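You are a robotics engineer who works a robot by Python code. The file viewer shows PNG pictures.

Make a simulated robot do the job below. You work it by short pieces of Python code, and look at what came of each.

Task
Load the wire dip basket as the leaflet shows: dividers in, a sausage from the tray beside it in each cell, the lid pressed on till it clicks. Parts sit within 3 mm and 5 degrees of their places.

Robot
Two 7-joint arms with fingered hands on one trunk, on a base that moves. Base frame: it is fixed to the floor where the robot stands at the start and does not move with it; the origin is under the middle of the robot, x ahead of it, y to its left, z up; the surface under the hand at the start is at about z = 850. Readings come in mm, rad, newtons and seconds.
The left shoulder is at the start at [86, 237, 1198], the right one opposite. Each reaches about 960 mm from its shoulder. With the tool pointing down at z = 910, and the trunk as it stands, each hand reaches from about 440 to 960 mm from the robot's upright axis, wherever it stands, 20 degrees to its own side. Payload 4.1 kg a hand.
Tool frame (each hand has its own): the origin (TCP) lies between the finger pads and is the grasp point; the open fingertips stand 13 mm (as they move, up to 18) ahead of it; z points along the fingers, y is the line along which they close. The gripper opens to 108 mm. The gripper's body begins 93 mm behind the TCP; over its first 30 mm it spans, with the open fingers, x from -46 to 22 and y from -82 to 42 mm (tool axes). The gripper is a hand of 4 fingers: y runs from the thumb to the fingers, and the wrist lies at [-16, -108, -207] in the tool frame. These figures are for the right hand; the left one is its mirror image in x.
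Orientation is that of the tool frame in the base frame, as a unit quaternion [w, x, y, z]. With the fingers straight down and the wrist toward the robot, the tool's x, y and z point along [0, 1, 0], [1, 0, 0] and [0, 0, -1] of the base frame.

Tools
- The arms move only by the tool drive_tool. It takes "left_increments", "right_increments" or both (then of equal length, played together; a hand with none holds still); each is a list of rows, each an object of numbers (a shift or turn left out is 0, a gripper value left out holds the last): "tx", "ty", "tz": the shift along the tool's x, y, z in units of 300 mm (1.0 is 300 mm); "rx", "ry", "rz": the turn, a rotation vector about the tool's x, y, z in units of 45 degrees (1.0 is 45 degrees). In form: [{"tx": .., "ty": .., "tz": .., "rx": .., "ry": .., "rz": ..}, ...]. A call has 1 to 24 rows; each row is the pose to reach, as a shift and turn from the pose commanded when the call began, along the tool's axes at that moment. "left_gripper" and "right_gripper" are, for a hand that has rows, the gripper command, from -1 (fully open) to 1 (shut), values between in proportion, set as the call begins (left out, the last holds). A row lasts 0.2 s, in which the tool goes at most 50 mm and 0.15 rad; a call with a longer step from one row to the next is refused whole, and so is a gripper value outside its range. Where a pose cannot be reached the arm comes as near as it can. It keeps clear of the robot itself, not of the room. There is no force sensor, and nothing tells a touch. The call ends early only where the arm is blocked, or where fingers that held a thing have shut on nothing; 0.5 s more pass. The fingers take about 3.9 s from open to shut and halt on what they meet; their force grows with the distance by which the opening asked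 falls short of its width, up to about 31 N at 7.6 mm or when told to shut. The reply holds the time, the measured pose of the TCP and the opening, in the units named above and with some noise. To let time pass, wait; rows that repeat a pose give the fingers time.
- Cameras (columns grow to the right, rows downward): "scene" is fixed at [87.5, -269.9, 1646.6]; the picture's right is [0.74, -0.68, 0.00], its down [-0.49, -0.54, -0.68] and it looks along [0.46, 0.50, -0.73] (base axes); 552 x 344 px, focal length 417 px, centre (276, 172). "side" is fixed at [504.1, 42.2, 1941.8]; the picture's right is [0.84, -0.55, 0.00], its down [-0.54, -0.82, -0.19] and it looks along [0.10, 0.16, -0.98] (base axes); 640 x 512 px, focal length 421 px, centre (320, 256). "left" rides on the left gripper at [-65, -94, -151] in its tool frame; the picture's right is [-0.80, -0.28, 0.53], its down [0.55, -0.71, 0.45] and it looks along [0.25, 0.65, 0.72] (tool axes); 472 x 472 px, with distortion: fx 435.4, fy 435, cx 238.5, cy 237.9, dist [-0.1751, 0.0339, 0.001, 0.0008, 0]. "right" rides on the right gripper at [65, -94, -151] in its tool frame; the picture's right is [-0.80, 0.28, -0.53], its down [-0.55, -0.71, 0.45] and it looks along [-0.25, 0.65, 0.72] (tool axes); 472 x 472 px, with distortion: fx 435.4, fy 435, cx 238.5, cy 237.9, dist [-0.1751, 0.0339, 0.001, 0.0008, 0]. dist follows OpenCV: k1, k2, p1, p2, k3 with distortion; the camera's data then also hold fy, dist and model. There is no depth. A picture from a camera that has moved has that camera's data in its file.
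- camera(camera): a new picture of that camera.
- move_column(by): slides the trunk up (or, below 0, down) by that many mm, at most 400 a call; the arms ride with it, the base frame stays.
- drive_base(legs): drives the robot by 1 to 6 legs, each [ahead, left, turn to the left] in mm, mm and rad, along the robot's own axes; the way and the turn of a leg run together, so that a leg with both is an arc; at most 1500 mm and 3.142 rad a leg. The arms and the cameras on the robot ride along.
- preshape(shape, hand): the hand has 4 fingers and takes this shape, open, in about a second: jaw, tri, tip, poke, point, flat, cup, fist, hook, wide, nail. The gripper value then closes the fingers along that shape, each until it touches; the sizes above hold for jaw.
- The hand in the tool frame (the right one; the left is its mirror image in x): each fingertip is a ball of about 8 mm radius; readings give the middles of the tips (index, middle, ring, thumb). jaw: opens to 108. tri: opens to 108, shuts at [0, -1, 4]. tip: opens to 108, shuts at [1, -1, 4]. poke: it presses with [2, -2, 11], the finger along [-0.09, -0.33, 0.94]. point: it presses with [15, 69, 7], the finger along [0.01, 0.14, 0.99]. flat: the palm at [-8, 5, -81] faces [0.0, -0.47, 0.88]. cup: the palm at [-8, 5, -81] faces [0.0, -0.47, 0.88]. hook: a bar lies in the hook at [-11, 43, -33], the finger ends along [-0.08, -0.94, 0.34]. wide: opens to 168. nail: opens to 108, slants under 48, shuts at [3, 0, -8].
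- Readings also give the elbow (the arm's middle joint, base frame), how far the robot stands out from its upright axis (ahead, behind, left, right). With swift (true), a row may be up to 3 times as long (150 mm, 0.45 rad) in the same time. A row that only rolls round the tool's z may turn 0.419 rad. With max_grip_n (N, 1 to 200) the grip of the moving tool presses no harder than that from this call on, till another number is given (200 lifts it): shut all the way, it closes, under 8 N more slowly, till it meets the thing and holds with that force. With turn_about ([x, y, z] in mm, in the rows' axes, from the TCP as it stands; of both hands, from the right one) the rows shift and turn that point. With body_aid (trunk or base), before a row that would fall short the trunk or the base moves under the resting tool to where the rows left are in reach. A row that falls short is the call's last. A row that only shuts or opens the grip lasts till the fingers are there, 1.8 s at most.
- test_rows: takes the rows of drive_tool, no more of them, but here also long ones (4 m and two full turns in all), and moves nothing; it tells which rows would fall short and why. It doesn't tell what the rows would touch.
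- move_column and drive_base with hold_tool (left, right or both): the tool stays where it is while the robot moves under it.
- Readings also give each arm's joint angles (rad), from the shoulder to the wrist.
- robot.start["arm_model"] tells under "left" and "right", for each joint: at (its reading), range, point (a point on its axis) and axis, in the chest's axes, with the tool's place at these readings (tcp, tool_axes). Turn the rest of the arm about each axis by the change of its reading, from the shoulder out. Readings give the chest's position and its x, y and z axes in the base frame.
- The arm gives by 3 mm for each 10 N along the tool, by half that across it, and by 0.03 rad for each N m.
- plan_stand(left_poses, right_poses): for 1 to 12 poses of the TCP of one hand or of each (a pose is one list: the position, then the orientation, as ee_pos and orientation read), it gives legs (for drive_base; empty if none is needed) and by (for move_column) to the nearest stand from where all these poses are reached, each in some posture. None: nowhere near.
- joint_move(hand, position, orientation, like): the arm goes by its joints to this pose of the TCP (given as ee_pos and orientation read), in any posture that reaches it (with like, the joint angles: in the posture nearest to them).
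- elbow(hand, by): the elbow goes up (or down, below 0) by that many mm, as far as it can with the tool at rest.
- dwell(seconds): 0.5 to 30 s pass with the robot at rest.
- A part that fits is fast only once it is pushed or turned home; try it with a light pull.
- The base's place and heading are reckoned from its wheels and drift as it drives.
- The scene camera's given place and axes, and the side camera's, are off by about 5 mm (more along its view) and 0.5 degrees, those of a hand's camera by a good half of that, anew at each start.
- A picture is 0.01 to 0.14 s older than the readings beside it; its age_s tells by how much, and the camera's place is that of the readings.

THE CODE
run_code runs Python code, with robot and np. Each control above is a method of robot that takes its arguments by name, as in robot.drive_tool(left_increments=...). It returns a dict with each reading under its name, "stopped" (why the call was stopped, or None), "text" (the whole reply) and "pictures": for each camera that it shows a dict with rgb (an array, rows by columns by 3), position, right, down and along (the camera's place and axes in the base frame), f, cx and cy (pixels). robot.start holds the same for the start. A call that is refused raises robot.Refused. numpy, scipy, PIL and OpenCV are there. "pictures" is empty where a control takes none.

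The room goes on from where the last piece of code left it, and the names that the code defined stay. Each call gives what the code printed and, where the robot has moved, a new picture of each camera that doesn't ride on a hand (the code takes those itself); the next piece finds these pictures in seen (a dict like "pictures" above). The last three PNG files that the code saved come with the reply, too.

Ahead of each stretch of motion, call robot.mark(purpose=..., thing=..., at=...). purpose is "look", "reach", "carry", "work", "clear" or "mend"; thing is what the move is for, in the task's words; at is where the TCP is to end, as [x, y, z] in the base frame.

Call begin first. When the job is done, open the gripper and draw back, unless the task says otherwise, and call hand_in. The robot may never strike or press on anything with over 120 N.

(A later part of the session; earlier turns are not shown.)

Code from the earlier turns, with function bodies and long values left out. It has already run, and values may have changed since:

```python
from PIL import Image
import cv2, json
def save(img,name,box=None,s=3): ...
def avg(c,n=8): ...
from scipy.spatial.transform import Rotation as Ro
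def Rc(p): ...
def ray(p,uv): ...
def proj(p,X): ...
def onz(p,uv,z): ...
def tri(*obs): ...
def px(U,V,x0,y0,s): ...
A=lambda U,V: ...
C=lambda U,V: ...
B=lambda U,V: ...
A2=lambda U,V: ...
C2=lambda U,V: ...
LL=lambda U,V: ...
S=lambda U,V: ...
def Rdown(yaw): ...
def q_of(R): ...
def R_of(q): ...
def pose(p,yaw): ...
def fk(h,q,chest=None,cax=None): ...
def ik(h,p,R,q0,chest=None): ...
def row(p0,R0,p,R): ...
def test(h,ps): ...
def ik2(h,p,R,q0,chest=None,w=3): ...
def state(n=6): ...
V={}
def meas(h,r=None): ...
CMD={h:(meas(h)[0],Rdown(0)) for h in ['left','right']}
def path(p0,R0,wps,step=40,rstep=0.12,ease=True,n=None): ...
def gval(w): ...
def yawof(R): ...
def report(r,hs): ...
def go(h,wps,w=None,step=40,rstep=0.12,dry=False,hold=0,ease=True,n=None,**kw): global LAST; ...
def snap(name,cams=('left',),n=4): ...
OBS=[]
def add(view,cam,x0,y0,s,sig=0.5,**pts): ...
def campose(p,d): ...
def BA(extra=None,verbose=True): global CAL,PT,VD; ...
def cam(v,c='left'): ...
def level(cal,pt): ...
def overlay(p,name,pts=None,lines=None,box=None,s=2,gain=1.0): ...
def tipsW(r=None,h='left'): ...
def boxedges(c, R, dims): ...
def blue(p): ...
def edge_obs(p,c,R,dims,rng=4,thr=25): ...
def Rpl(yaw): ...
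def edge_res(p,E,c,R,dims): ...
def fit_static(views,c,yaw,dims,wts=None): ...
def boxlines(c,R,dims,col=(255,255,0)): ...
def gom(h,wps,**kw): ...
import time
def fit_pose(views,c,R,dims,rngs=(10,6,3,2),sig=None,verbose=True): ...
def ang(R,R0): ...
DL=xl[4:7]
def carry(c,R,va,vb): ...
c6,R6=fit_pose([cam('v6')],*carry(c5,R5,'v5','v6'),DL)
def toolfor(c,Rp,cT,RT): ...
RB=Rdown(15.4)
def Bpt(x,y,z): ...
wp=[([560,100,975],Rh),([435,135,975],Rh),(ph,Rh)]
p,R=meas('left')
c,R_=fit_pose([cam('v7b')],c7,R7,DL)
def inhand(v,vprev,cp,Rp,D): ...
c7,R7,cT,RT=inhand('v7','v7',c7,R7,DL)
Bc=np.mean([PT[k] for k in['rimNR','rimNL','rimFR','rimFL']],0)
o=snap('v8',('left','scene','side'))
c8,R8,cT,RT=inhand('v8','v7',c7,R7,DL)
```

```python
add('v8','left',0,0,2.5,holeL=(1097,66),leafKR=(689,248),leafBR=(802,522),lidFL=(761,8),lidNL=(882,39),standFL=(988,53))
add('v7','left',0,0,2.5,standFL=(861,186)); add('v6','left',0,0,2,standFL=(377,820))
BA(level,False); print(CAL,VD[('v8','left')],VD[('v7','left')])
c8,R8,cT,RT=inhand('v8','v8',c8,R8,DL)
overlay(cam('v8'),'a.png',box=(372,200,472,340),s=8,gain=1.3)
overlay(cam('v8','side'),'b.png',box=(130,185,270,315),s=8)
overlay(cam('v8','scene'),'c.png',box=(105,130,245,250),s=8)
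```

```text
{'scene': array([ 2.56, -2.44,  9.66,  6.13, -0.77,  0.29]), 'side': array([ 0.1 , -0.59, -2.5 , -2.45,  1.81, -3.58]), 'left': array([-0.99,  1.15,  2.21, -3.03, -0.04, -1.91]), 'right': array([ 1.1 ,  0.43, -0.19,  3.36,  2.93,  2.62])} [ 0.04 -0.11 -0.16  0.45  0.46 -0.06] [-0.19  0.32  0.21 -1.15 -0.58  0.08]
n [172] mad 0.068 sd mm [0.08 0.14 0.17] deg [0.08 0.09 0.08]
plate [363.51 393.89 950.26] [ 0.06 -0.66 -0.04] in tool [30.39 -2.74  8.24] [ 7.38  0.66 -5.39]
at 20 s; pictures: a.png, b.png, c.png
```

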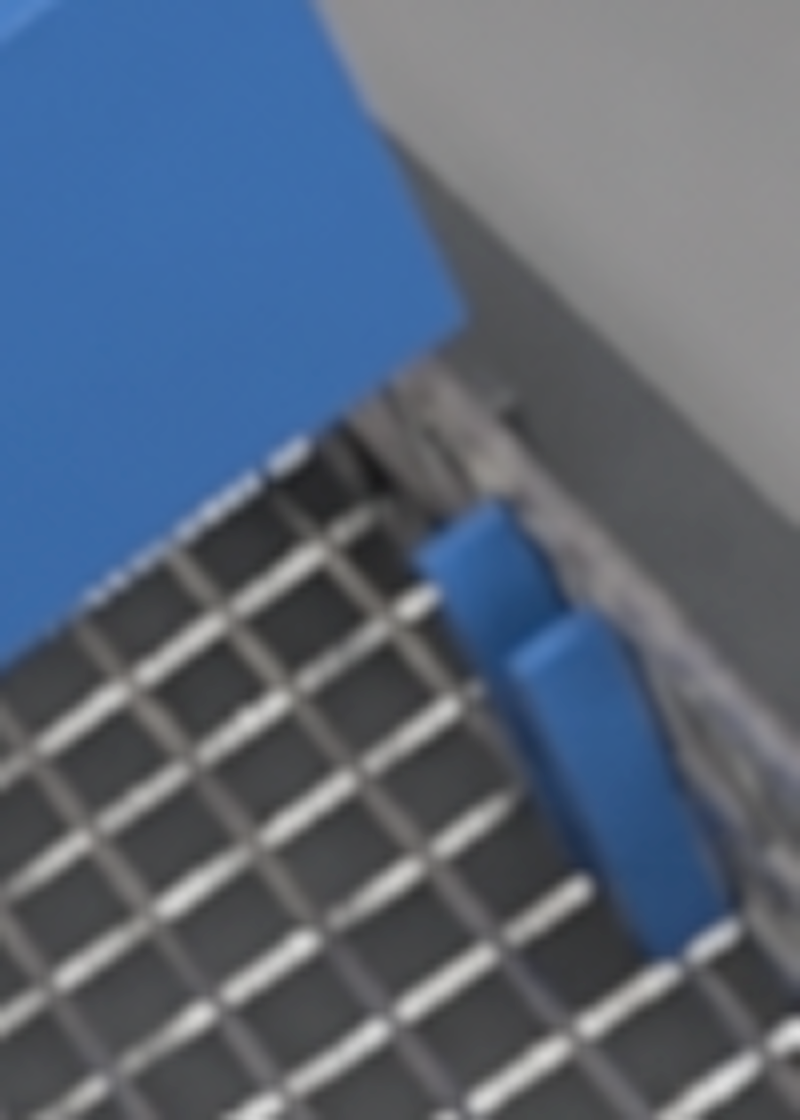

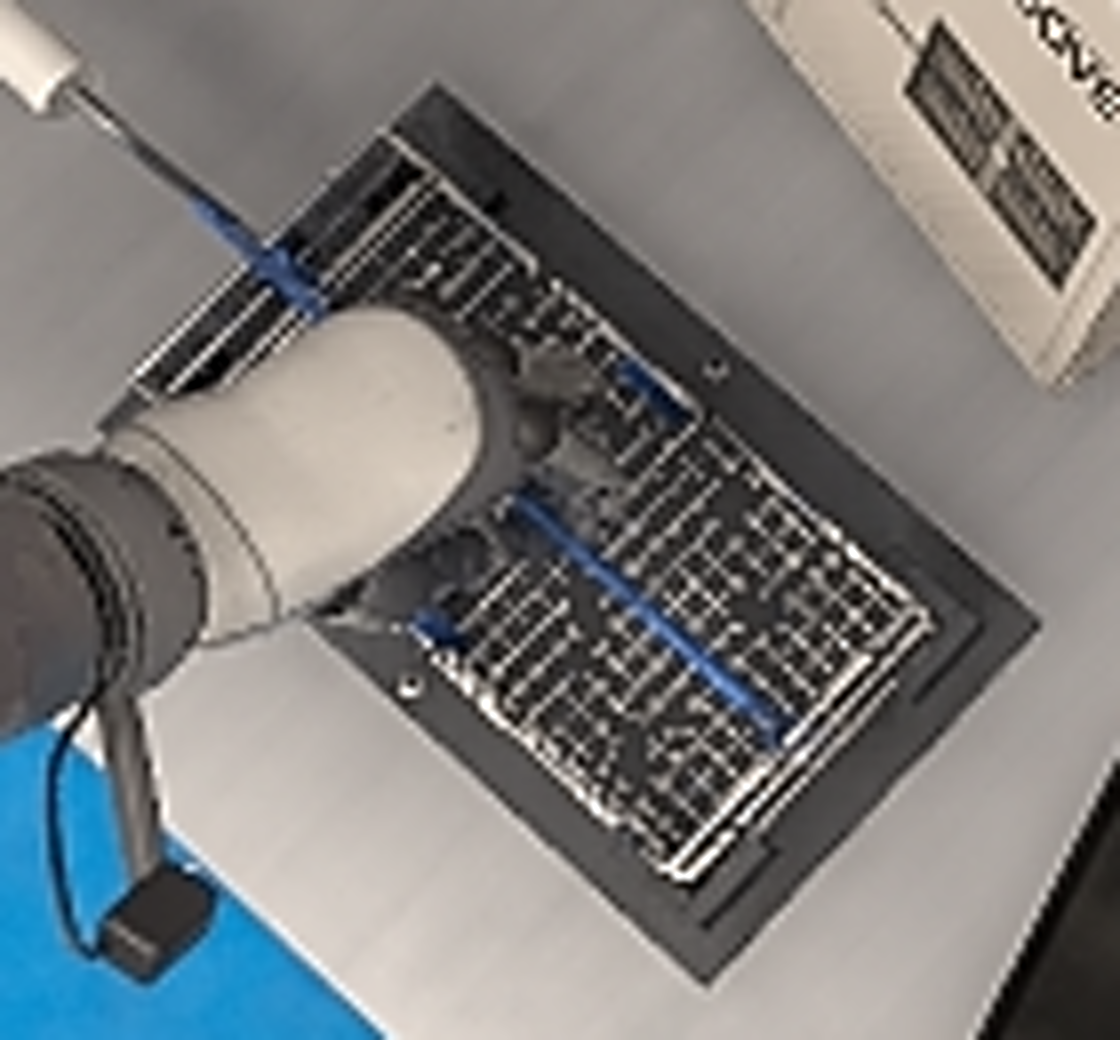

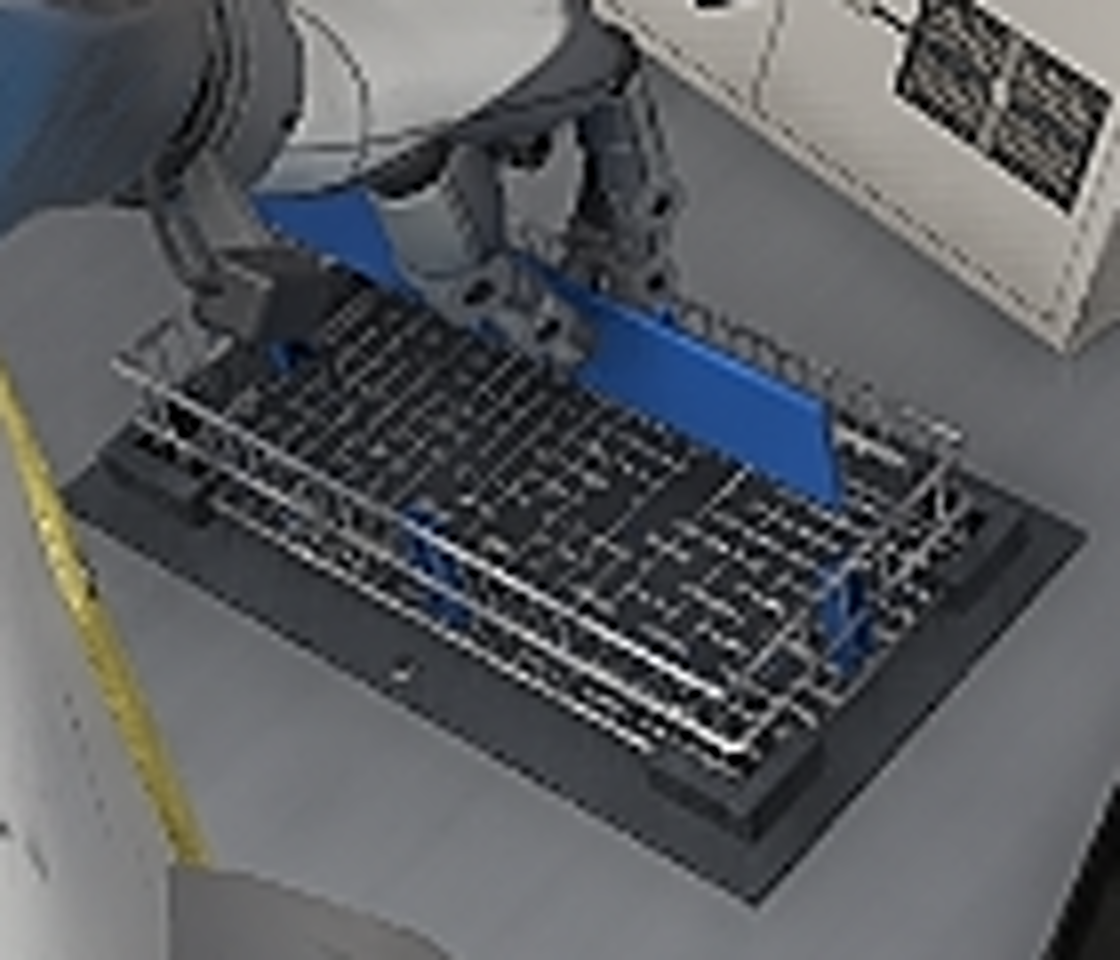

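```python
add('v7','left',230,320,7,gRf=(270,511),gRn=(297,616))
add('v8','left',372,200,8,gRf=(416,556),gRn=(507,667))
add('v0','side',130,185,8,plateFL=(436,79),plateNL=(94,427))
add('v1','scene',105,130,8,plateNL=(53,505))
BA(level,False)
def toB(X): return np.r_[(RB.T@(np.array(X)-Bc))[:2],X[2]]
for k in ['gRf','gRn','rimNR','rimFR','rimFL','rimNL','plateNR','plateFR','plateNL']: print(k,toB(PT[k]))
c8,R8,cT,RT=inhand('v8','v8',c8,R8,DL)
def corners(c,R,D): 
    for sx in(-1,1): print(' bottom',toB(c+R@[sx*D[0]/2,0,D[2]/2]),'top',toB(c+R@[sx*D[0]/2,0,-D[2]/2]))
corners(c8,R8,DL)
def ortho(p,z,xr=(-135,135),yr=(-75,75),s=4,C=None,R=None):
    C=Bc if C is None else C; R=RB if R is None else R
    xs_=xr[1]-(np.arange(int((xr[1]-xr[0])*s))+.5)/s; ys_=yr[1]-(np.arange(int((yr[1]-yr[0])*s))+.5)/s
    X,Y=np.meshgrid(xs_,ys_); W=np.stack([X,Y,0*X],-1)@R.T+C; W[...,2]=z
    u=(proj(p,W)-.5).astype(np.float32); c=(W-p['position'])@Rc(p); u[np.hypot(c[...,0],c[...,1])>1.1*c[...,2]]=-10
    return cv2.remap(p['rgb'],u[...,0],u[...,1],cv2.INTER_CUBIC)
def grid(im,xr=(-135,135),yr=(-75,75),s=4,xs=(0,),ys=(0,),col=(255,0,0)):
    im=im.copy()
    for x in xs: im[::3,int((xr[1]-x)*s)]=col
    for y in ys: im[int((yr[1]-y)*s),::3]=col
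    return im
Image.fromarray(np.vstack([grid(ortho(cam(v),859),xs=(-118,0,118),ys=(-56,0,56)) for v in['v7','v8']])).save('a.png')
Image.fromarray(np.vstack([grid(ortho(cam(v),910),xs=(-118,0,118),ys=(-56,0,56)) for v in['v7','v8']])).save('b.png')
Image.fromarray(np.vstack([grid(ortho(cam('v1',c),910),xs=(-118,0,118),ys=(-56,0,56)) for c in['side','scene']])).save('c.png')
```

```text
gRf [-107.08    5.41  904.26]
gRn [-106.71   -4.29  904.17]
rimNR [-119.03  -54.54  909.69]
rimFR [-117.51   55.63  909.73]
rimFL [117.27  56.74 909.62]
rimNL [118.84 -56.39 909.62]
plateNR [-138.19  -79.29  854.36]
plateFR [-138.34   79.63  855.15]
plateNL [143.3  -80.22 852.81]
n [171] mad 0.067 sd mm [0.08 0.14 0.17] deg [0.09 0.1  0.08]
plate [363.53 393.85 950.24] [ 0.07 -0.64 -0.05] in tool [30.34 -2.73  8.26] [ 7.39  0.68 -5.41]
 bottom [-114.28    0.39  930.68] top [-113.81    0.43  972.36]
 bottom [115.47   0.18 928.11] top [115.94   0.23 969.79]
at 20 s; pictures: a.png, b.png, c.png
```

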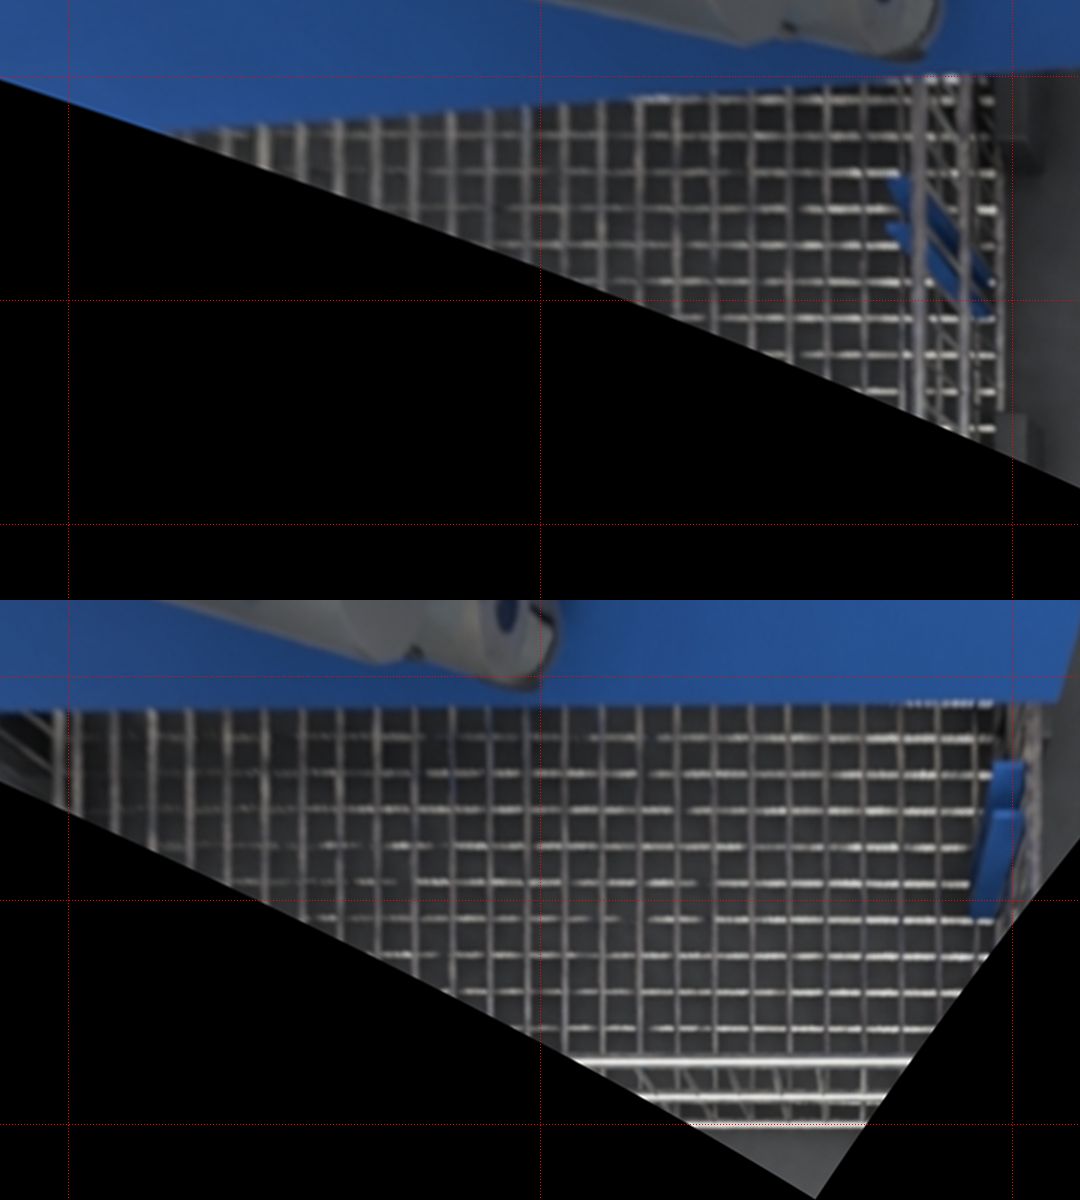

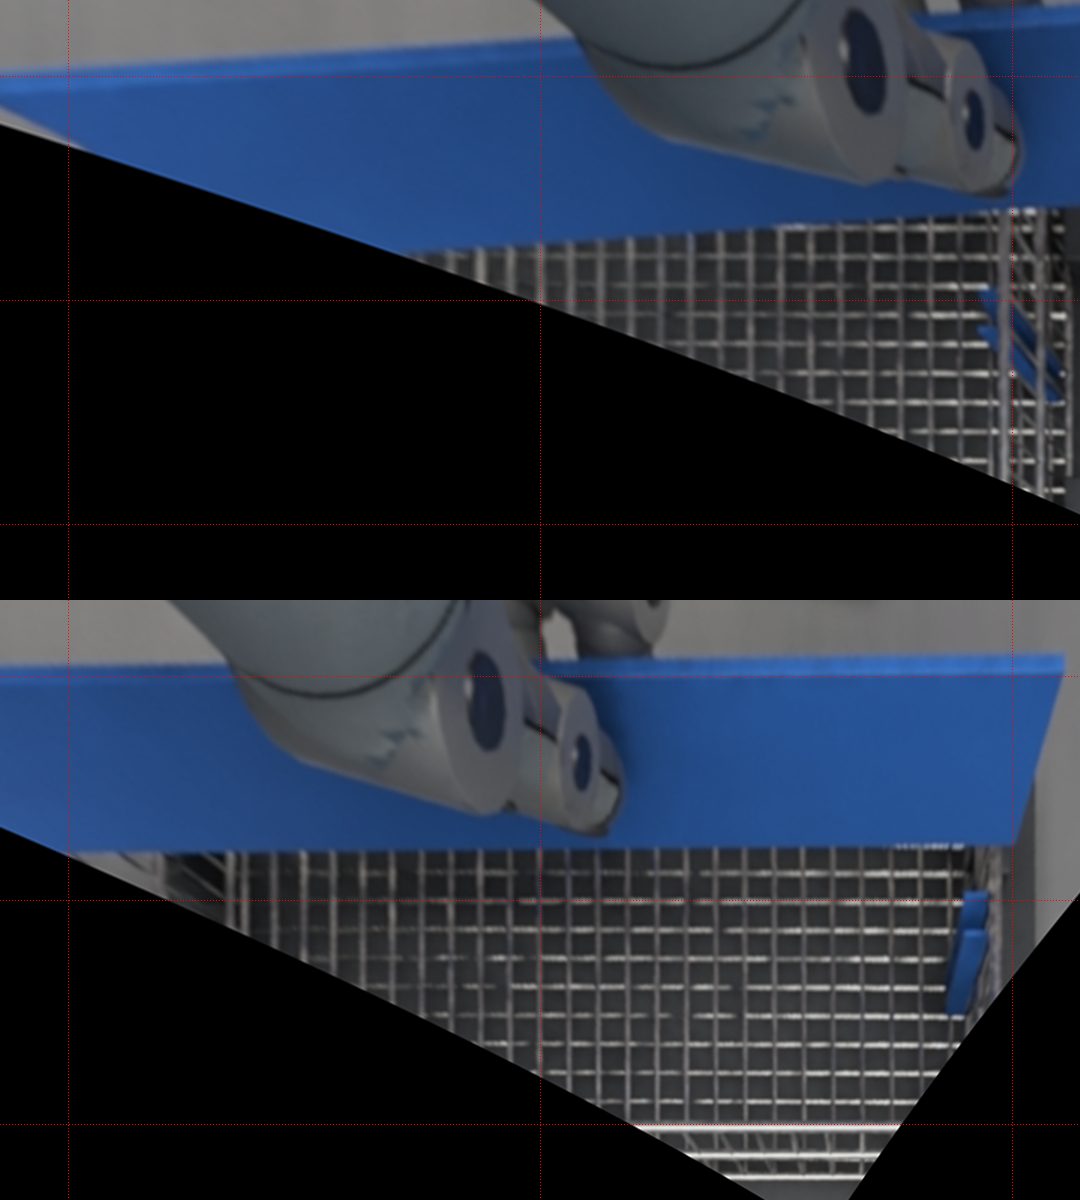

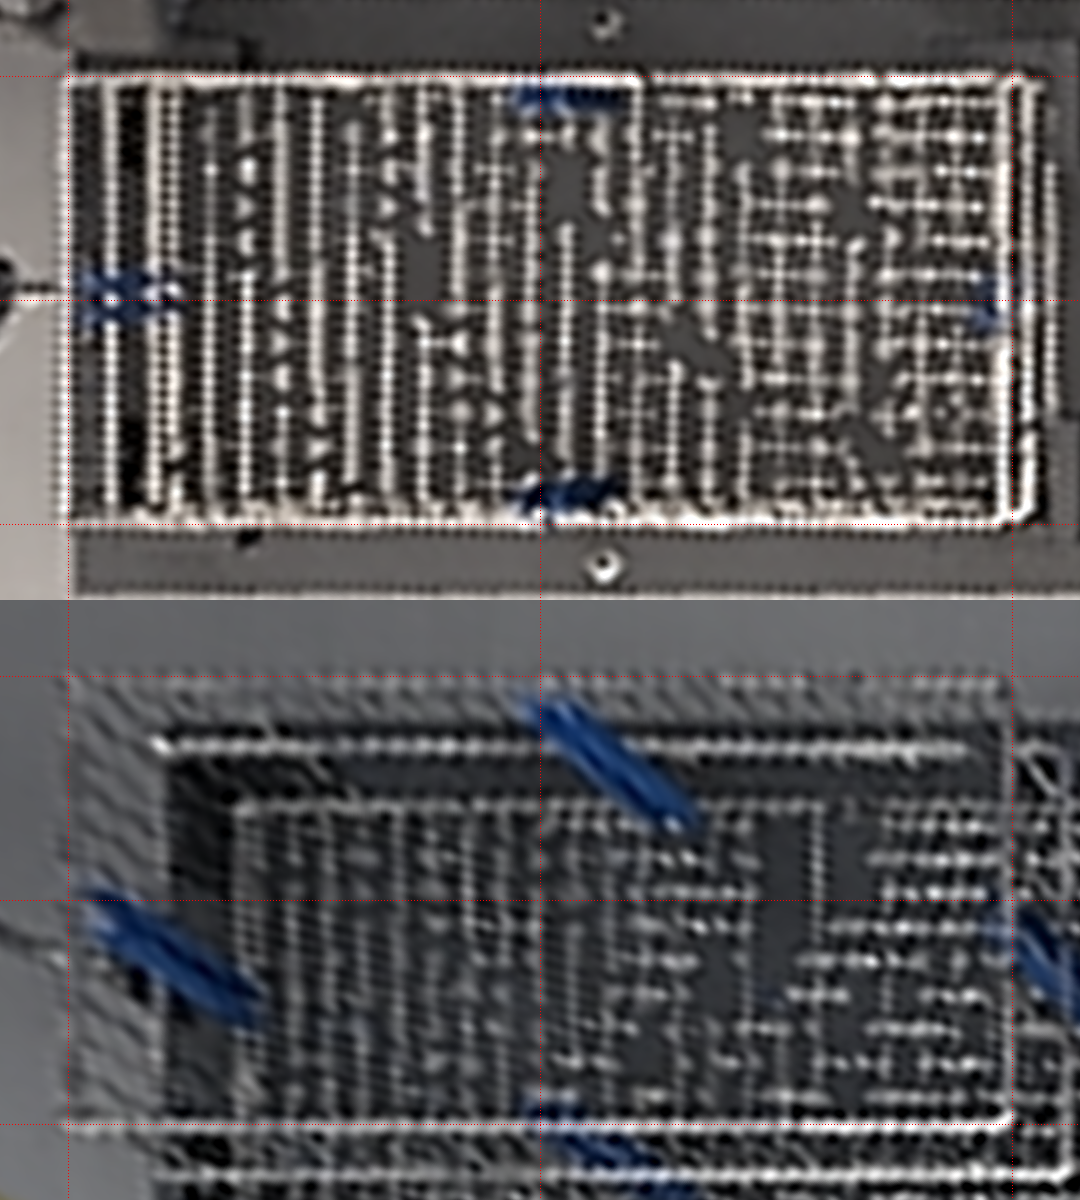

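```python
Bc=Bpt(2.6,0.1,908); RB=Rdown(15.25); print(Bc)
def relto(c,R,ct,Rt,h='left'):
    p,Rr=CMD[h]; M=Rt@R.T; return np.array(ct)+M@(p-c),M@Rr
def rot(R,a): return R@Ro.from_rotvec(np.radians(a)).as_matrix()
r=go('left',[relto(c8,R8,Bpt(0,0,931),rot(RB,[0,.15,0]))],step=10)
time.sleep(1)
o=snap('v9',('left','scene','side'))
c9,R9,cT,RT=inhand('v9','v8',c8,R8,DL); corners(c9,R9,DL)
Image.fromarray(np.vstack([grid(ortho(cam(v),859),xs=(-118,0,118),ys=(-56,0,56)) for v in['v8','v9']])).save('a.png')
overlay(cam('v9'),'b.png',box=(372,200,472,340),s=8,gain=1.3,pts=[PT['gRf'],PT['gRn']])
Image.fromarray(np.vstack([grid(ortho(cam('v9',c),908),xs=(-118,0,118),ys=(-56,56)) for c in['side','scene']])).save('c.png')
```

```text
[362.86 395.5  908.  ]
left pos [368.8 365.1 939.7] cmd [369.84 365.77 939.1 ] rot err deg [ 0.05 -0.05  0.  ] w 0.0 
  tips [[-9.2, 6.9, 4.3], [11.0, 5.5, 3.7], [27.4, -4.0, -71.0], [-1.2, -7.4, 2.8]] 
  q [-0.115, 1.307, -1.042, 2.253, -0.457, -1.004, 1.82] elbow [57.4, 599.9, 1283.3]
stopped None t 20.6 chest [3.6, 0.8, 1411.1]
n [169] mad 0.049 sd mm [0.08 0.17 0.21] deg [0.1  0.09 0.08]
plate [362.54 394.43 930.37] [-0.1  -0.39  0.11] in tool [29.99 -2.5   8.99] [ 7.5   0.13 -5.56]
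 bottom [-115.97   -0.78  910.32] top [-115.68   -0.85  952.01]
 bottom [113.79  -0.32 908.74] top [114.08  -0.4  950.43]
at 21 s; pictures: scene, side, a.png, b.png, c.png
```

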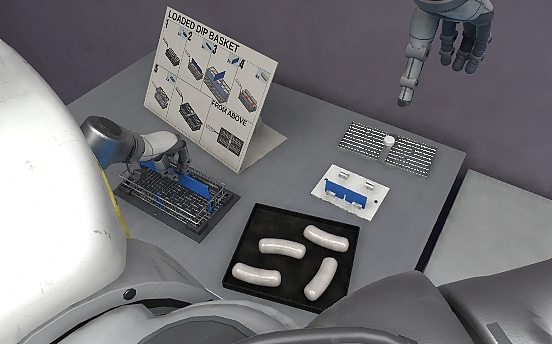

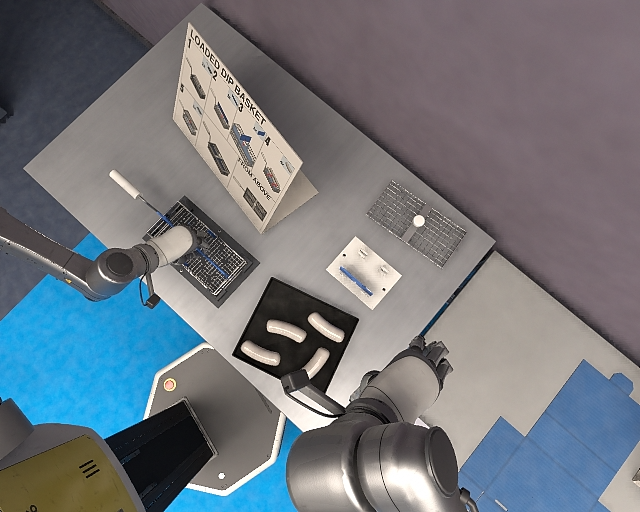

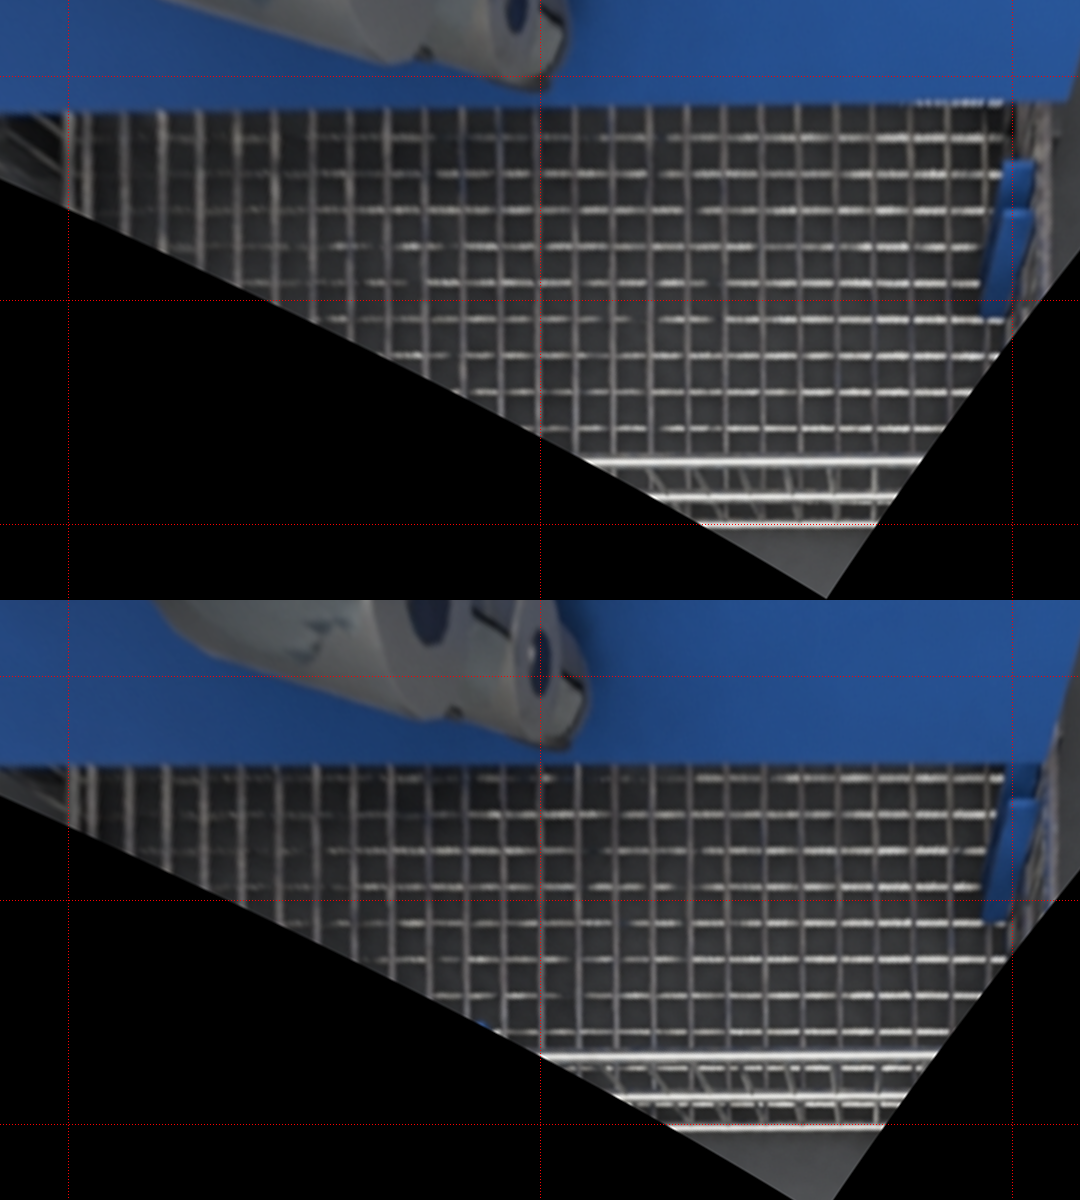

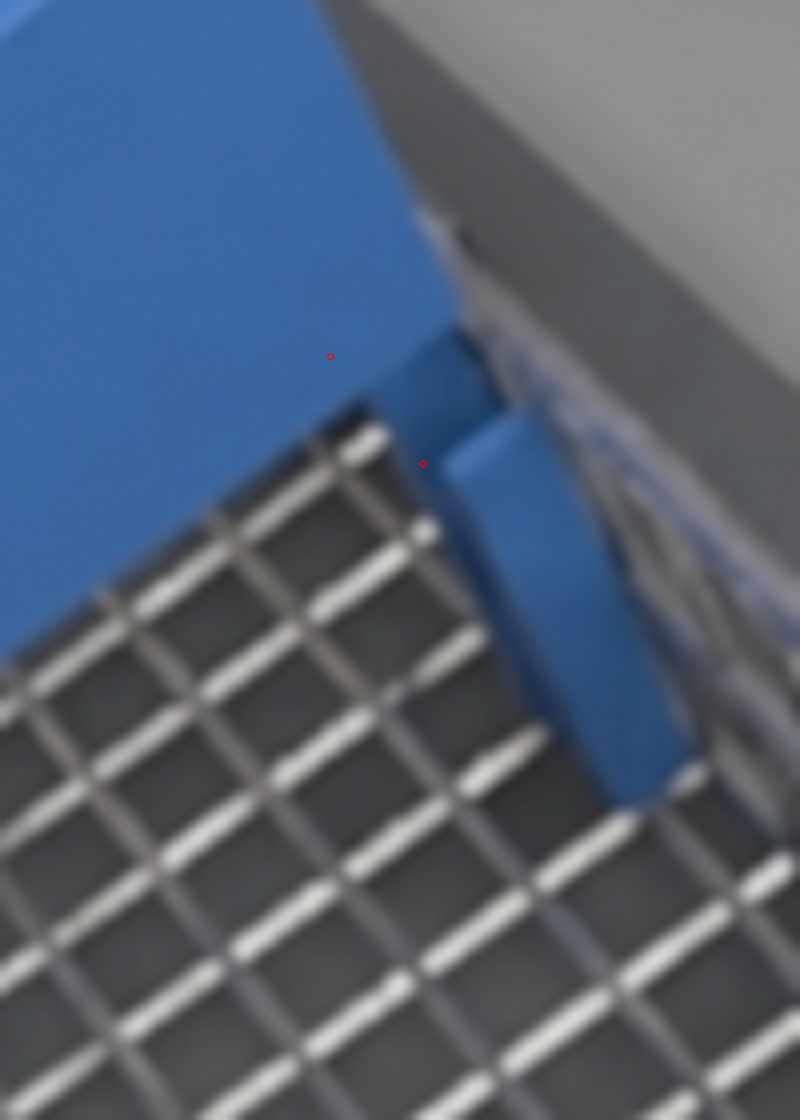

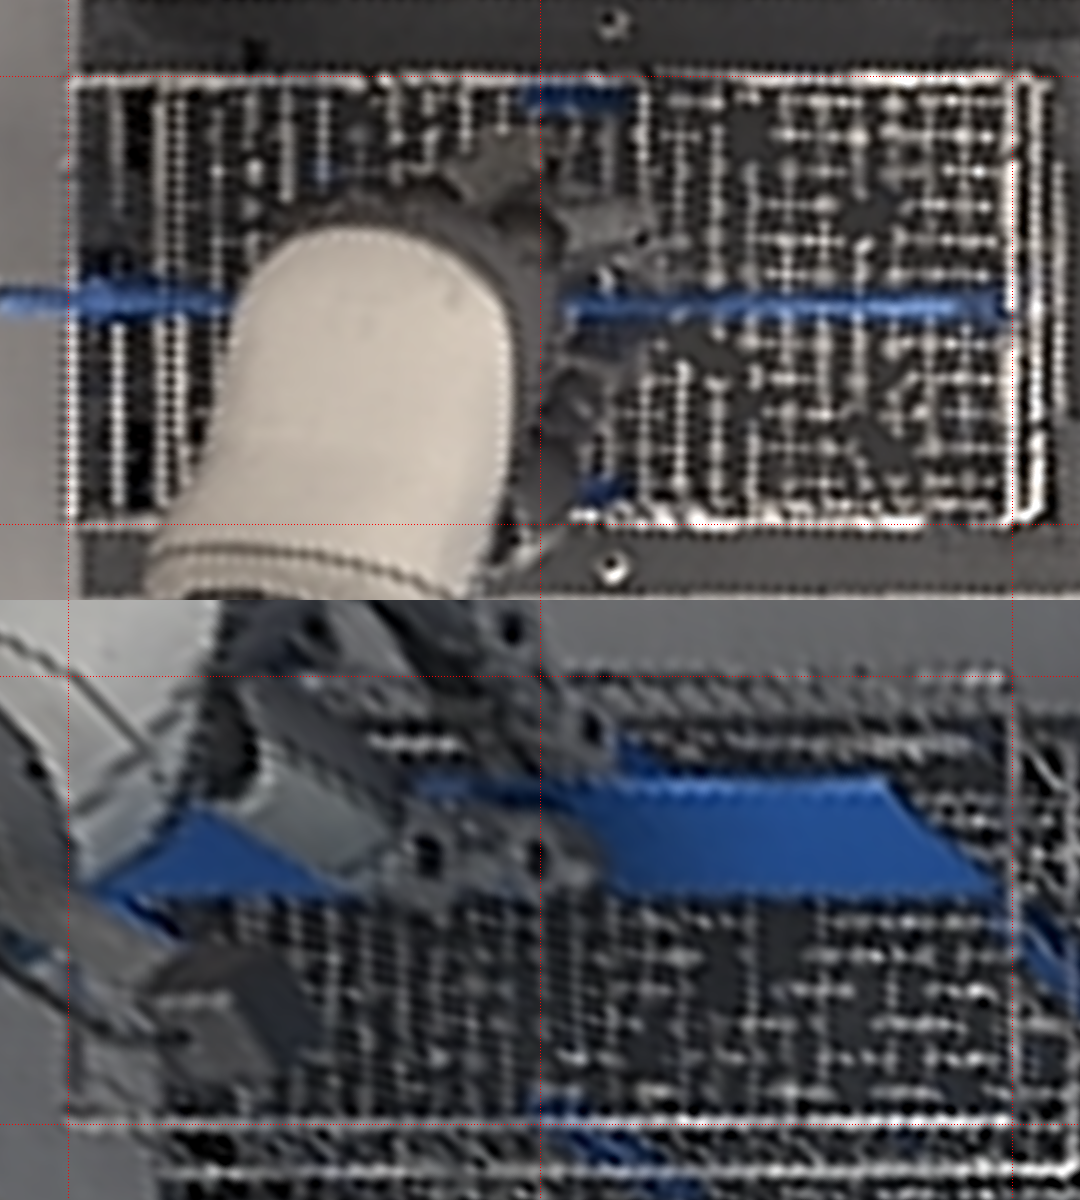

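```python
r=go('left',[relto(c9,R9,Bpt(-0.6,-0.7,908),rot(RB,[0,.3,0.05]))],step=8)
time.sleep(.5)
o=snap('v10',('left','scene','side'))
c10,R10,cT,RT=inhand('v10','v9',c9,R9,DL); corners(c10,R10,DL)
overlay(cam('v10'),'b.png',s=2,gain=1.3)
Image.fromarray(np.vstack([grid(ortho(cam('v10',c),908),xs=(-118,0,118),ys=(-56,56)) for c in['side','scene']])).save('c.png')
```

```text
left pos [368.9 365.2 918. ] cmd [369.71 365.99 916.37] rot err deg [-0.12 -0.13 -0.11] w 0.0 
  tips [[-9.2, 6.9, 4.3], [9.3, 4.7, 4.4], [27.4, -4.0, -71.0], [-1.2, -7.4, 2.8]] 
  q [-0.117, 1.257, -1.049, 2.19, -0.48, -0.99, 1.812] elbow [55.5, 594.2, 1267.7]
stopped None t 22.1 chest [3.3, 0.8, 1411.1]
n [161] mad 0.069 sd mm [0.09 0.18 0.22] deg [0.1  0.11 0.09]
plate [362.27 394.58 909.96] [-0.52 -0.06  0.11] in tool [30.02 -2.73  7.93] [ 7.   -0.02 -5.63]
 bottom [-115.64   -0.84  889.24] top [-115.6    -1.21  930.93]
 bottom [114.12  -0.41 889.  ] top [114.17  -0.78 930.68]
at 22 s; pictures: scene, side, b.png, c.png
```

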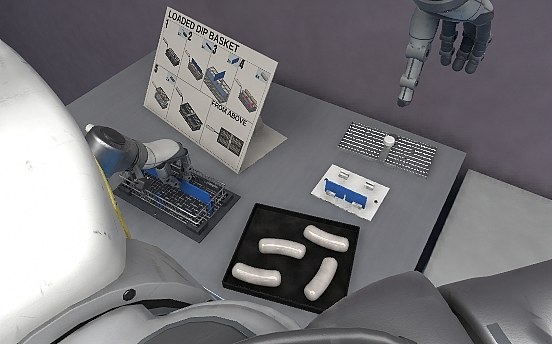

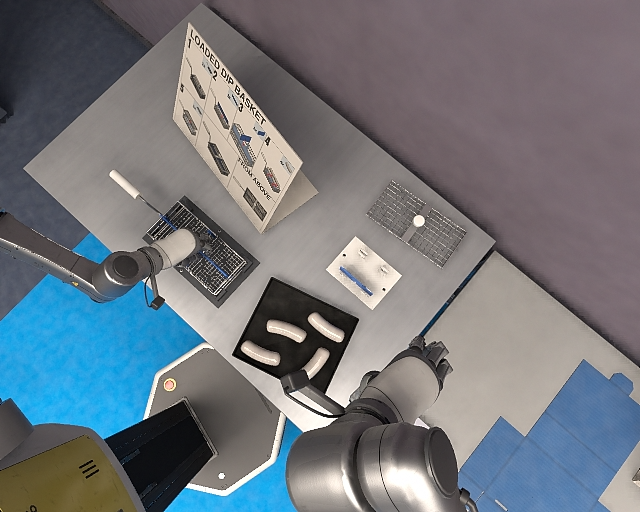

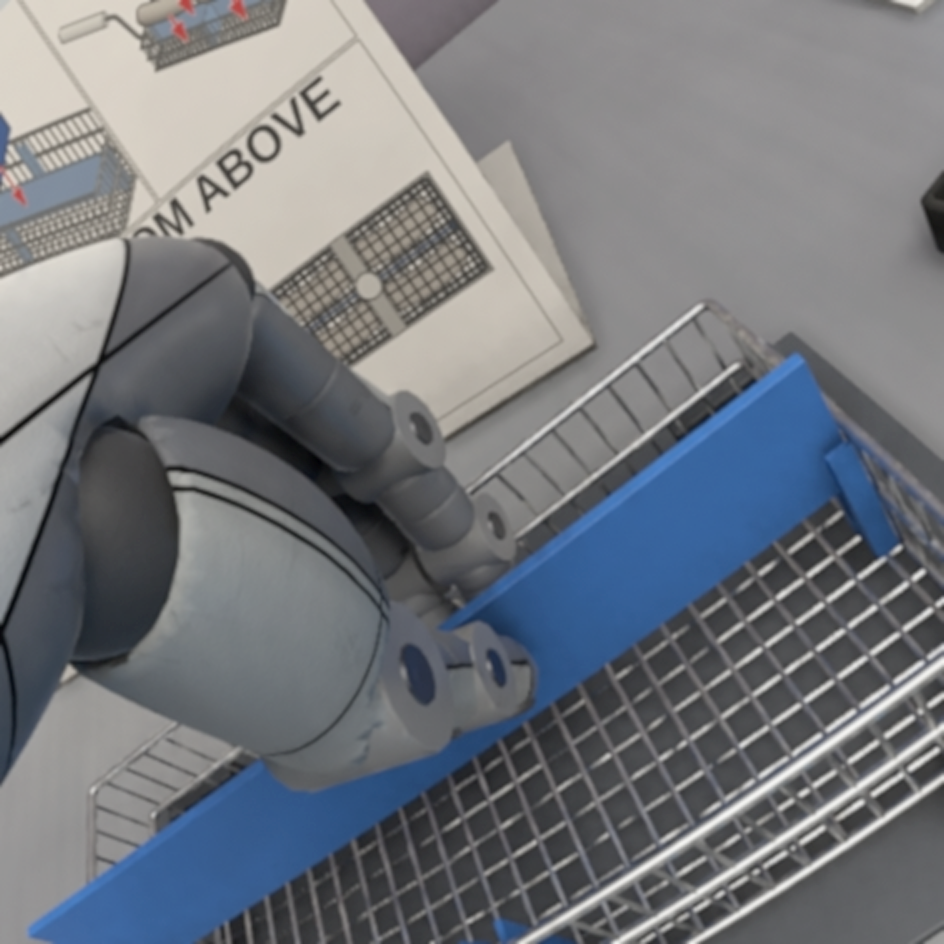

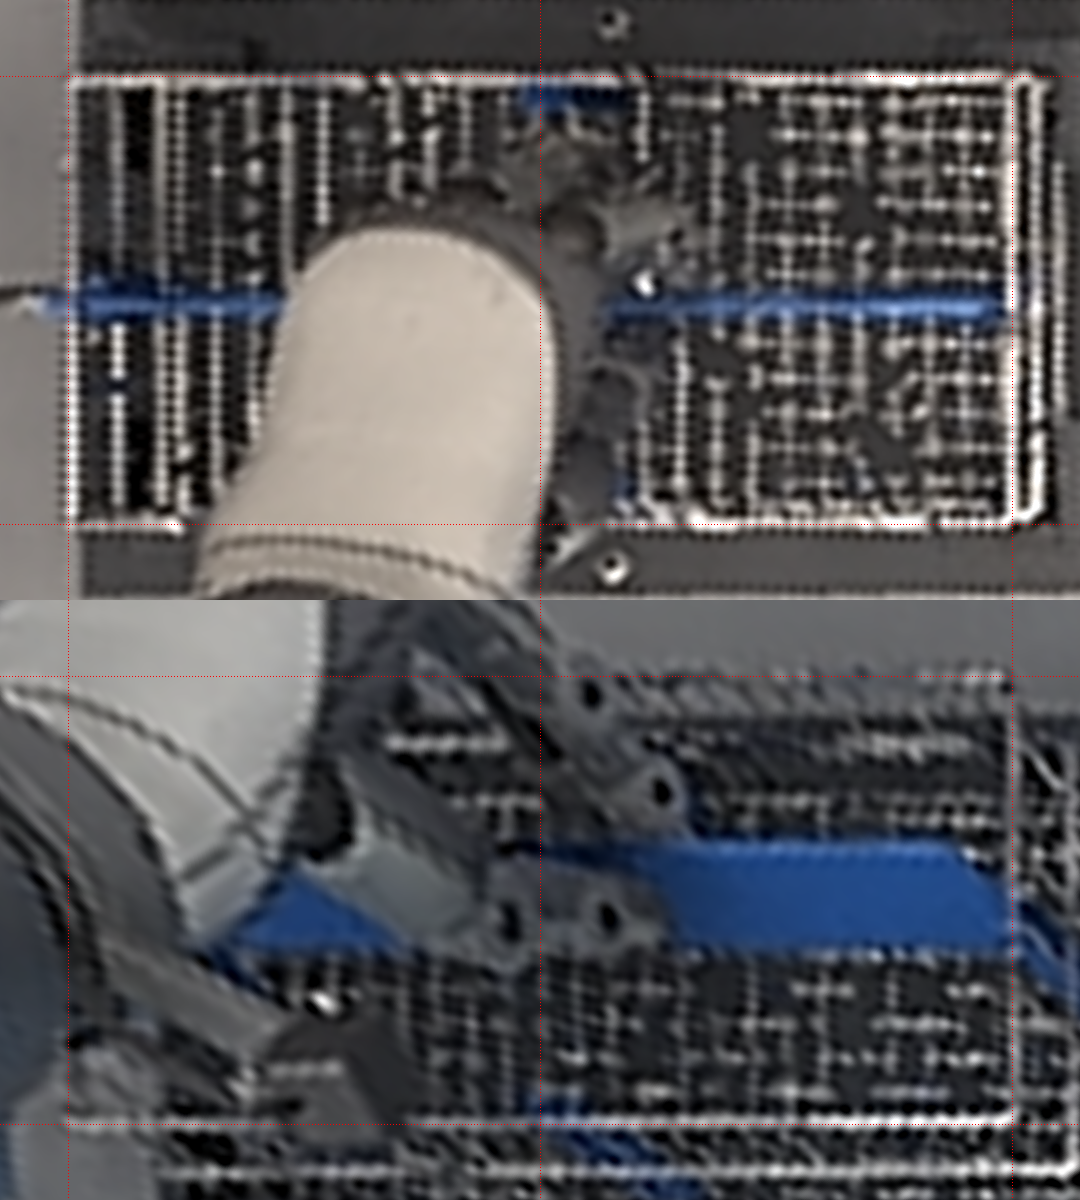

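```python
t,R=V['v8']['left']['tcp']
for n,a,b in [('thumbIP',(618,831),(549,327)),('thumbMCP',(520,840),(478,294)),('idxDIP',(620,655),(657,279)),('idxPIP',(526,537),(661,203))]:
    X,e=tri((cam('v8'),px(*a,0,0,2.5)),(cam('v8','scene'),px(*b,105,130,8))); print(n,R.T@(X-t),e,'basket frame when seated',toB(X)-[0,0,950.2-880.8])
overlay(cam('v10','scene'),'a.png',box=(130,130,230,230),s=10,gain=1.3)
```

```text
thumbIP [ -5.93 -13.47 -16.63] [1.94 0.33] basket frame when seated [-36.23 -16.86 904.75]
thumbMCP [ -9.24 -29.16 -51.28] [0.52 0.07] basket frame when seated [-37.15 -37.05 937.14]
idxDIP [-14.62  18.54 -10.82] [0.95 0.18] basket frame when seated [-47.88  14.7  903.26]
idxPIP [-16.59  27.69 -36.54] [0.07 0.01] basket frame when seated [-49.91  20.3  929.98]
at 22 s; pictures: a.png
```

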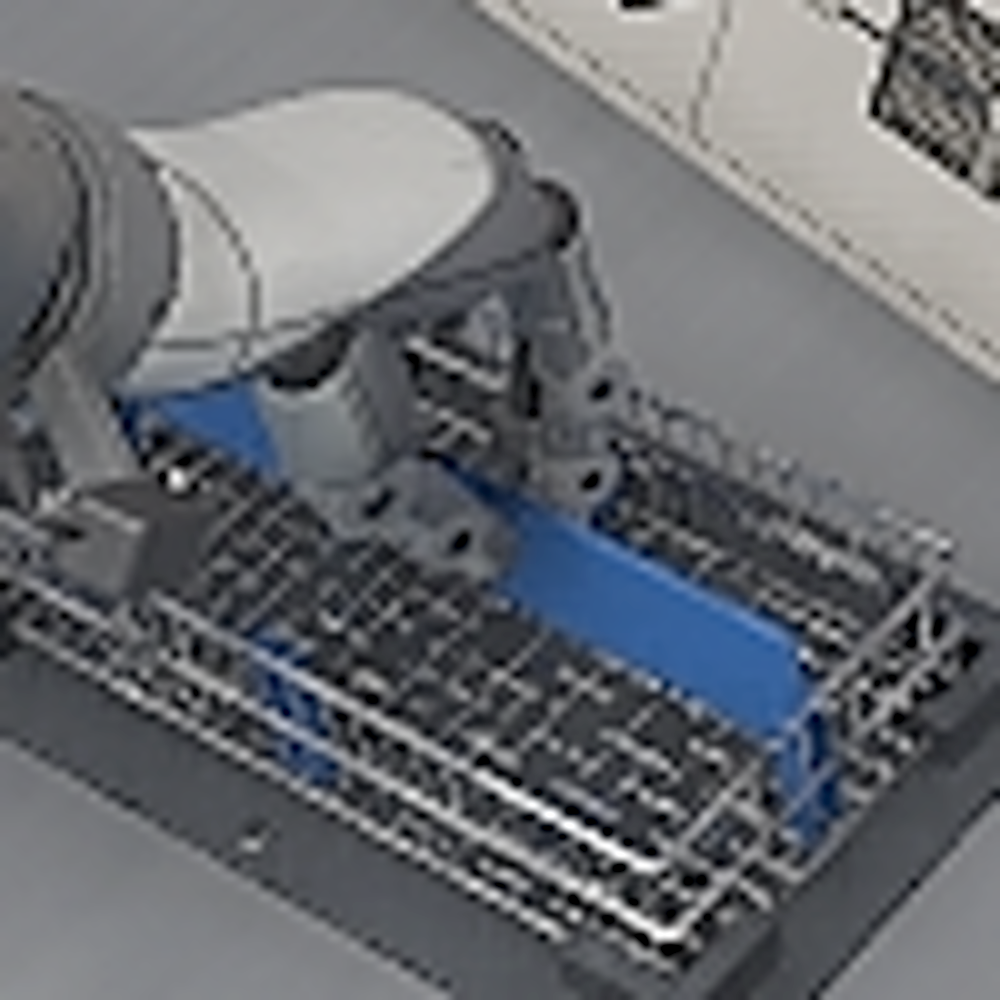

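```python
p0,R0_=CMD['left']
robot.mark(purpose='work',thing='long divider',at=[370,366,886])
r=go('left',[(p0+[0,0,-30],R0_)],step=8)
time.sleep(.5)
o=snap('v11',('left','scene','side'))
c11,R11,cT,RT=inhand('v11','v10',c10,R10,DL); corners(c11,R11,DL)
overlay(cam('v11'),'b.png',s=2,gain=1.3)
Image.fromarray(np.vstack([grid(ortho(cam(v),860),xs=(-118,0,118),ys=(-56,0,56)) for v in['v10','v11']])).save('a.png')
```

```text
left pos [369.7 363.9 889.3] cmd [369.71 365.99 886.37] rot err deg [-0.19 -0.22 -0.19] w 0.0 
  tips [[-9.2, 6.9, 4.3], [9.3, 4.7, 4.4], [27.4, -4.0, -71.0], [-1.2, -7.4, 2.8]] 
  q [-0.126, 1.197, -1.049, 2.101, -0.517, -0.948, 1.82] elbow [49.9, 586.3, 1247.3]
stopped None t 23.8 chest [2.9, 1.6, 1410.9]
n [158] mad 0.078 sd mm [0.1  0.17 0.21] deg [0.1  0.1  0.09]
plate [362.84 394.36 882.95] [-0.62  0.07 -0.09] in tool [31.14 -2.61  6.21] [ 6.98  0.22 -5.89]
 bottom [-115.95    0.09  861.97] top [-116.     -0.36  903.65]
 bottom [113.81  -0.28 862.25] top [113.76  -0.73 903.93]
at 24 s; pictures: scene, side, b.png, a.png
```

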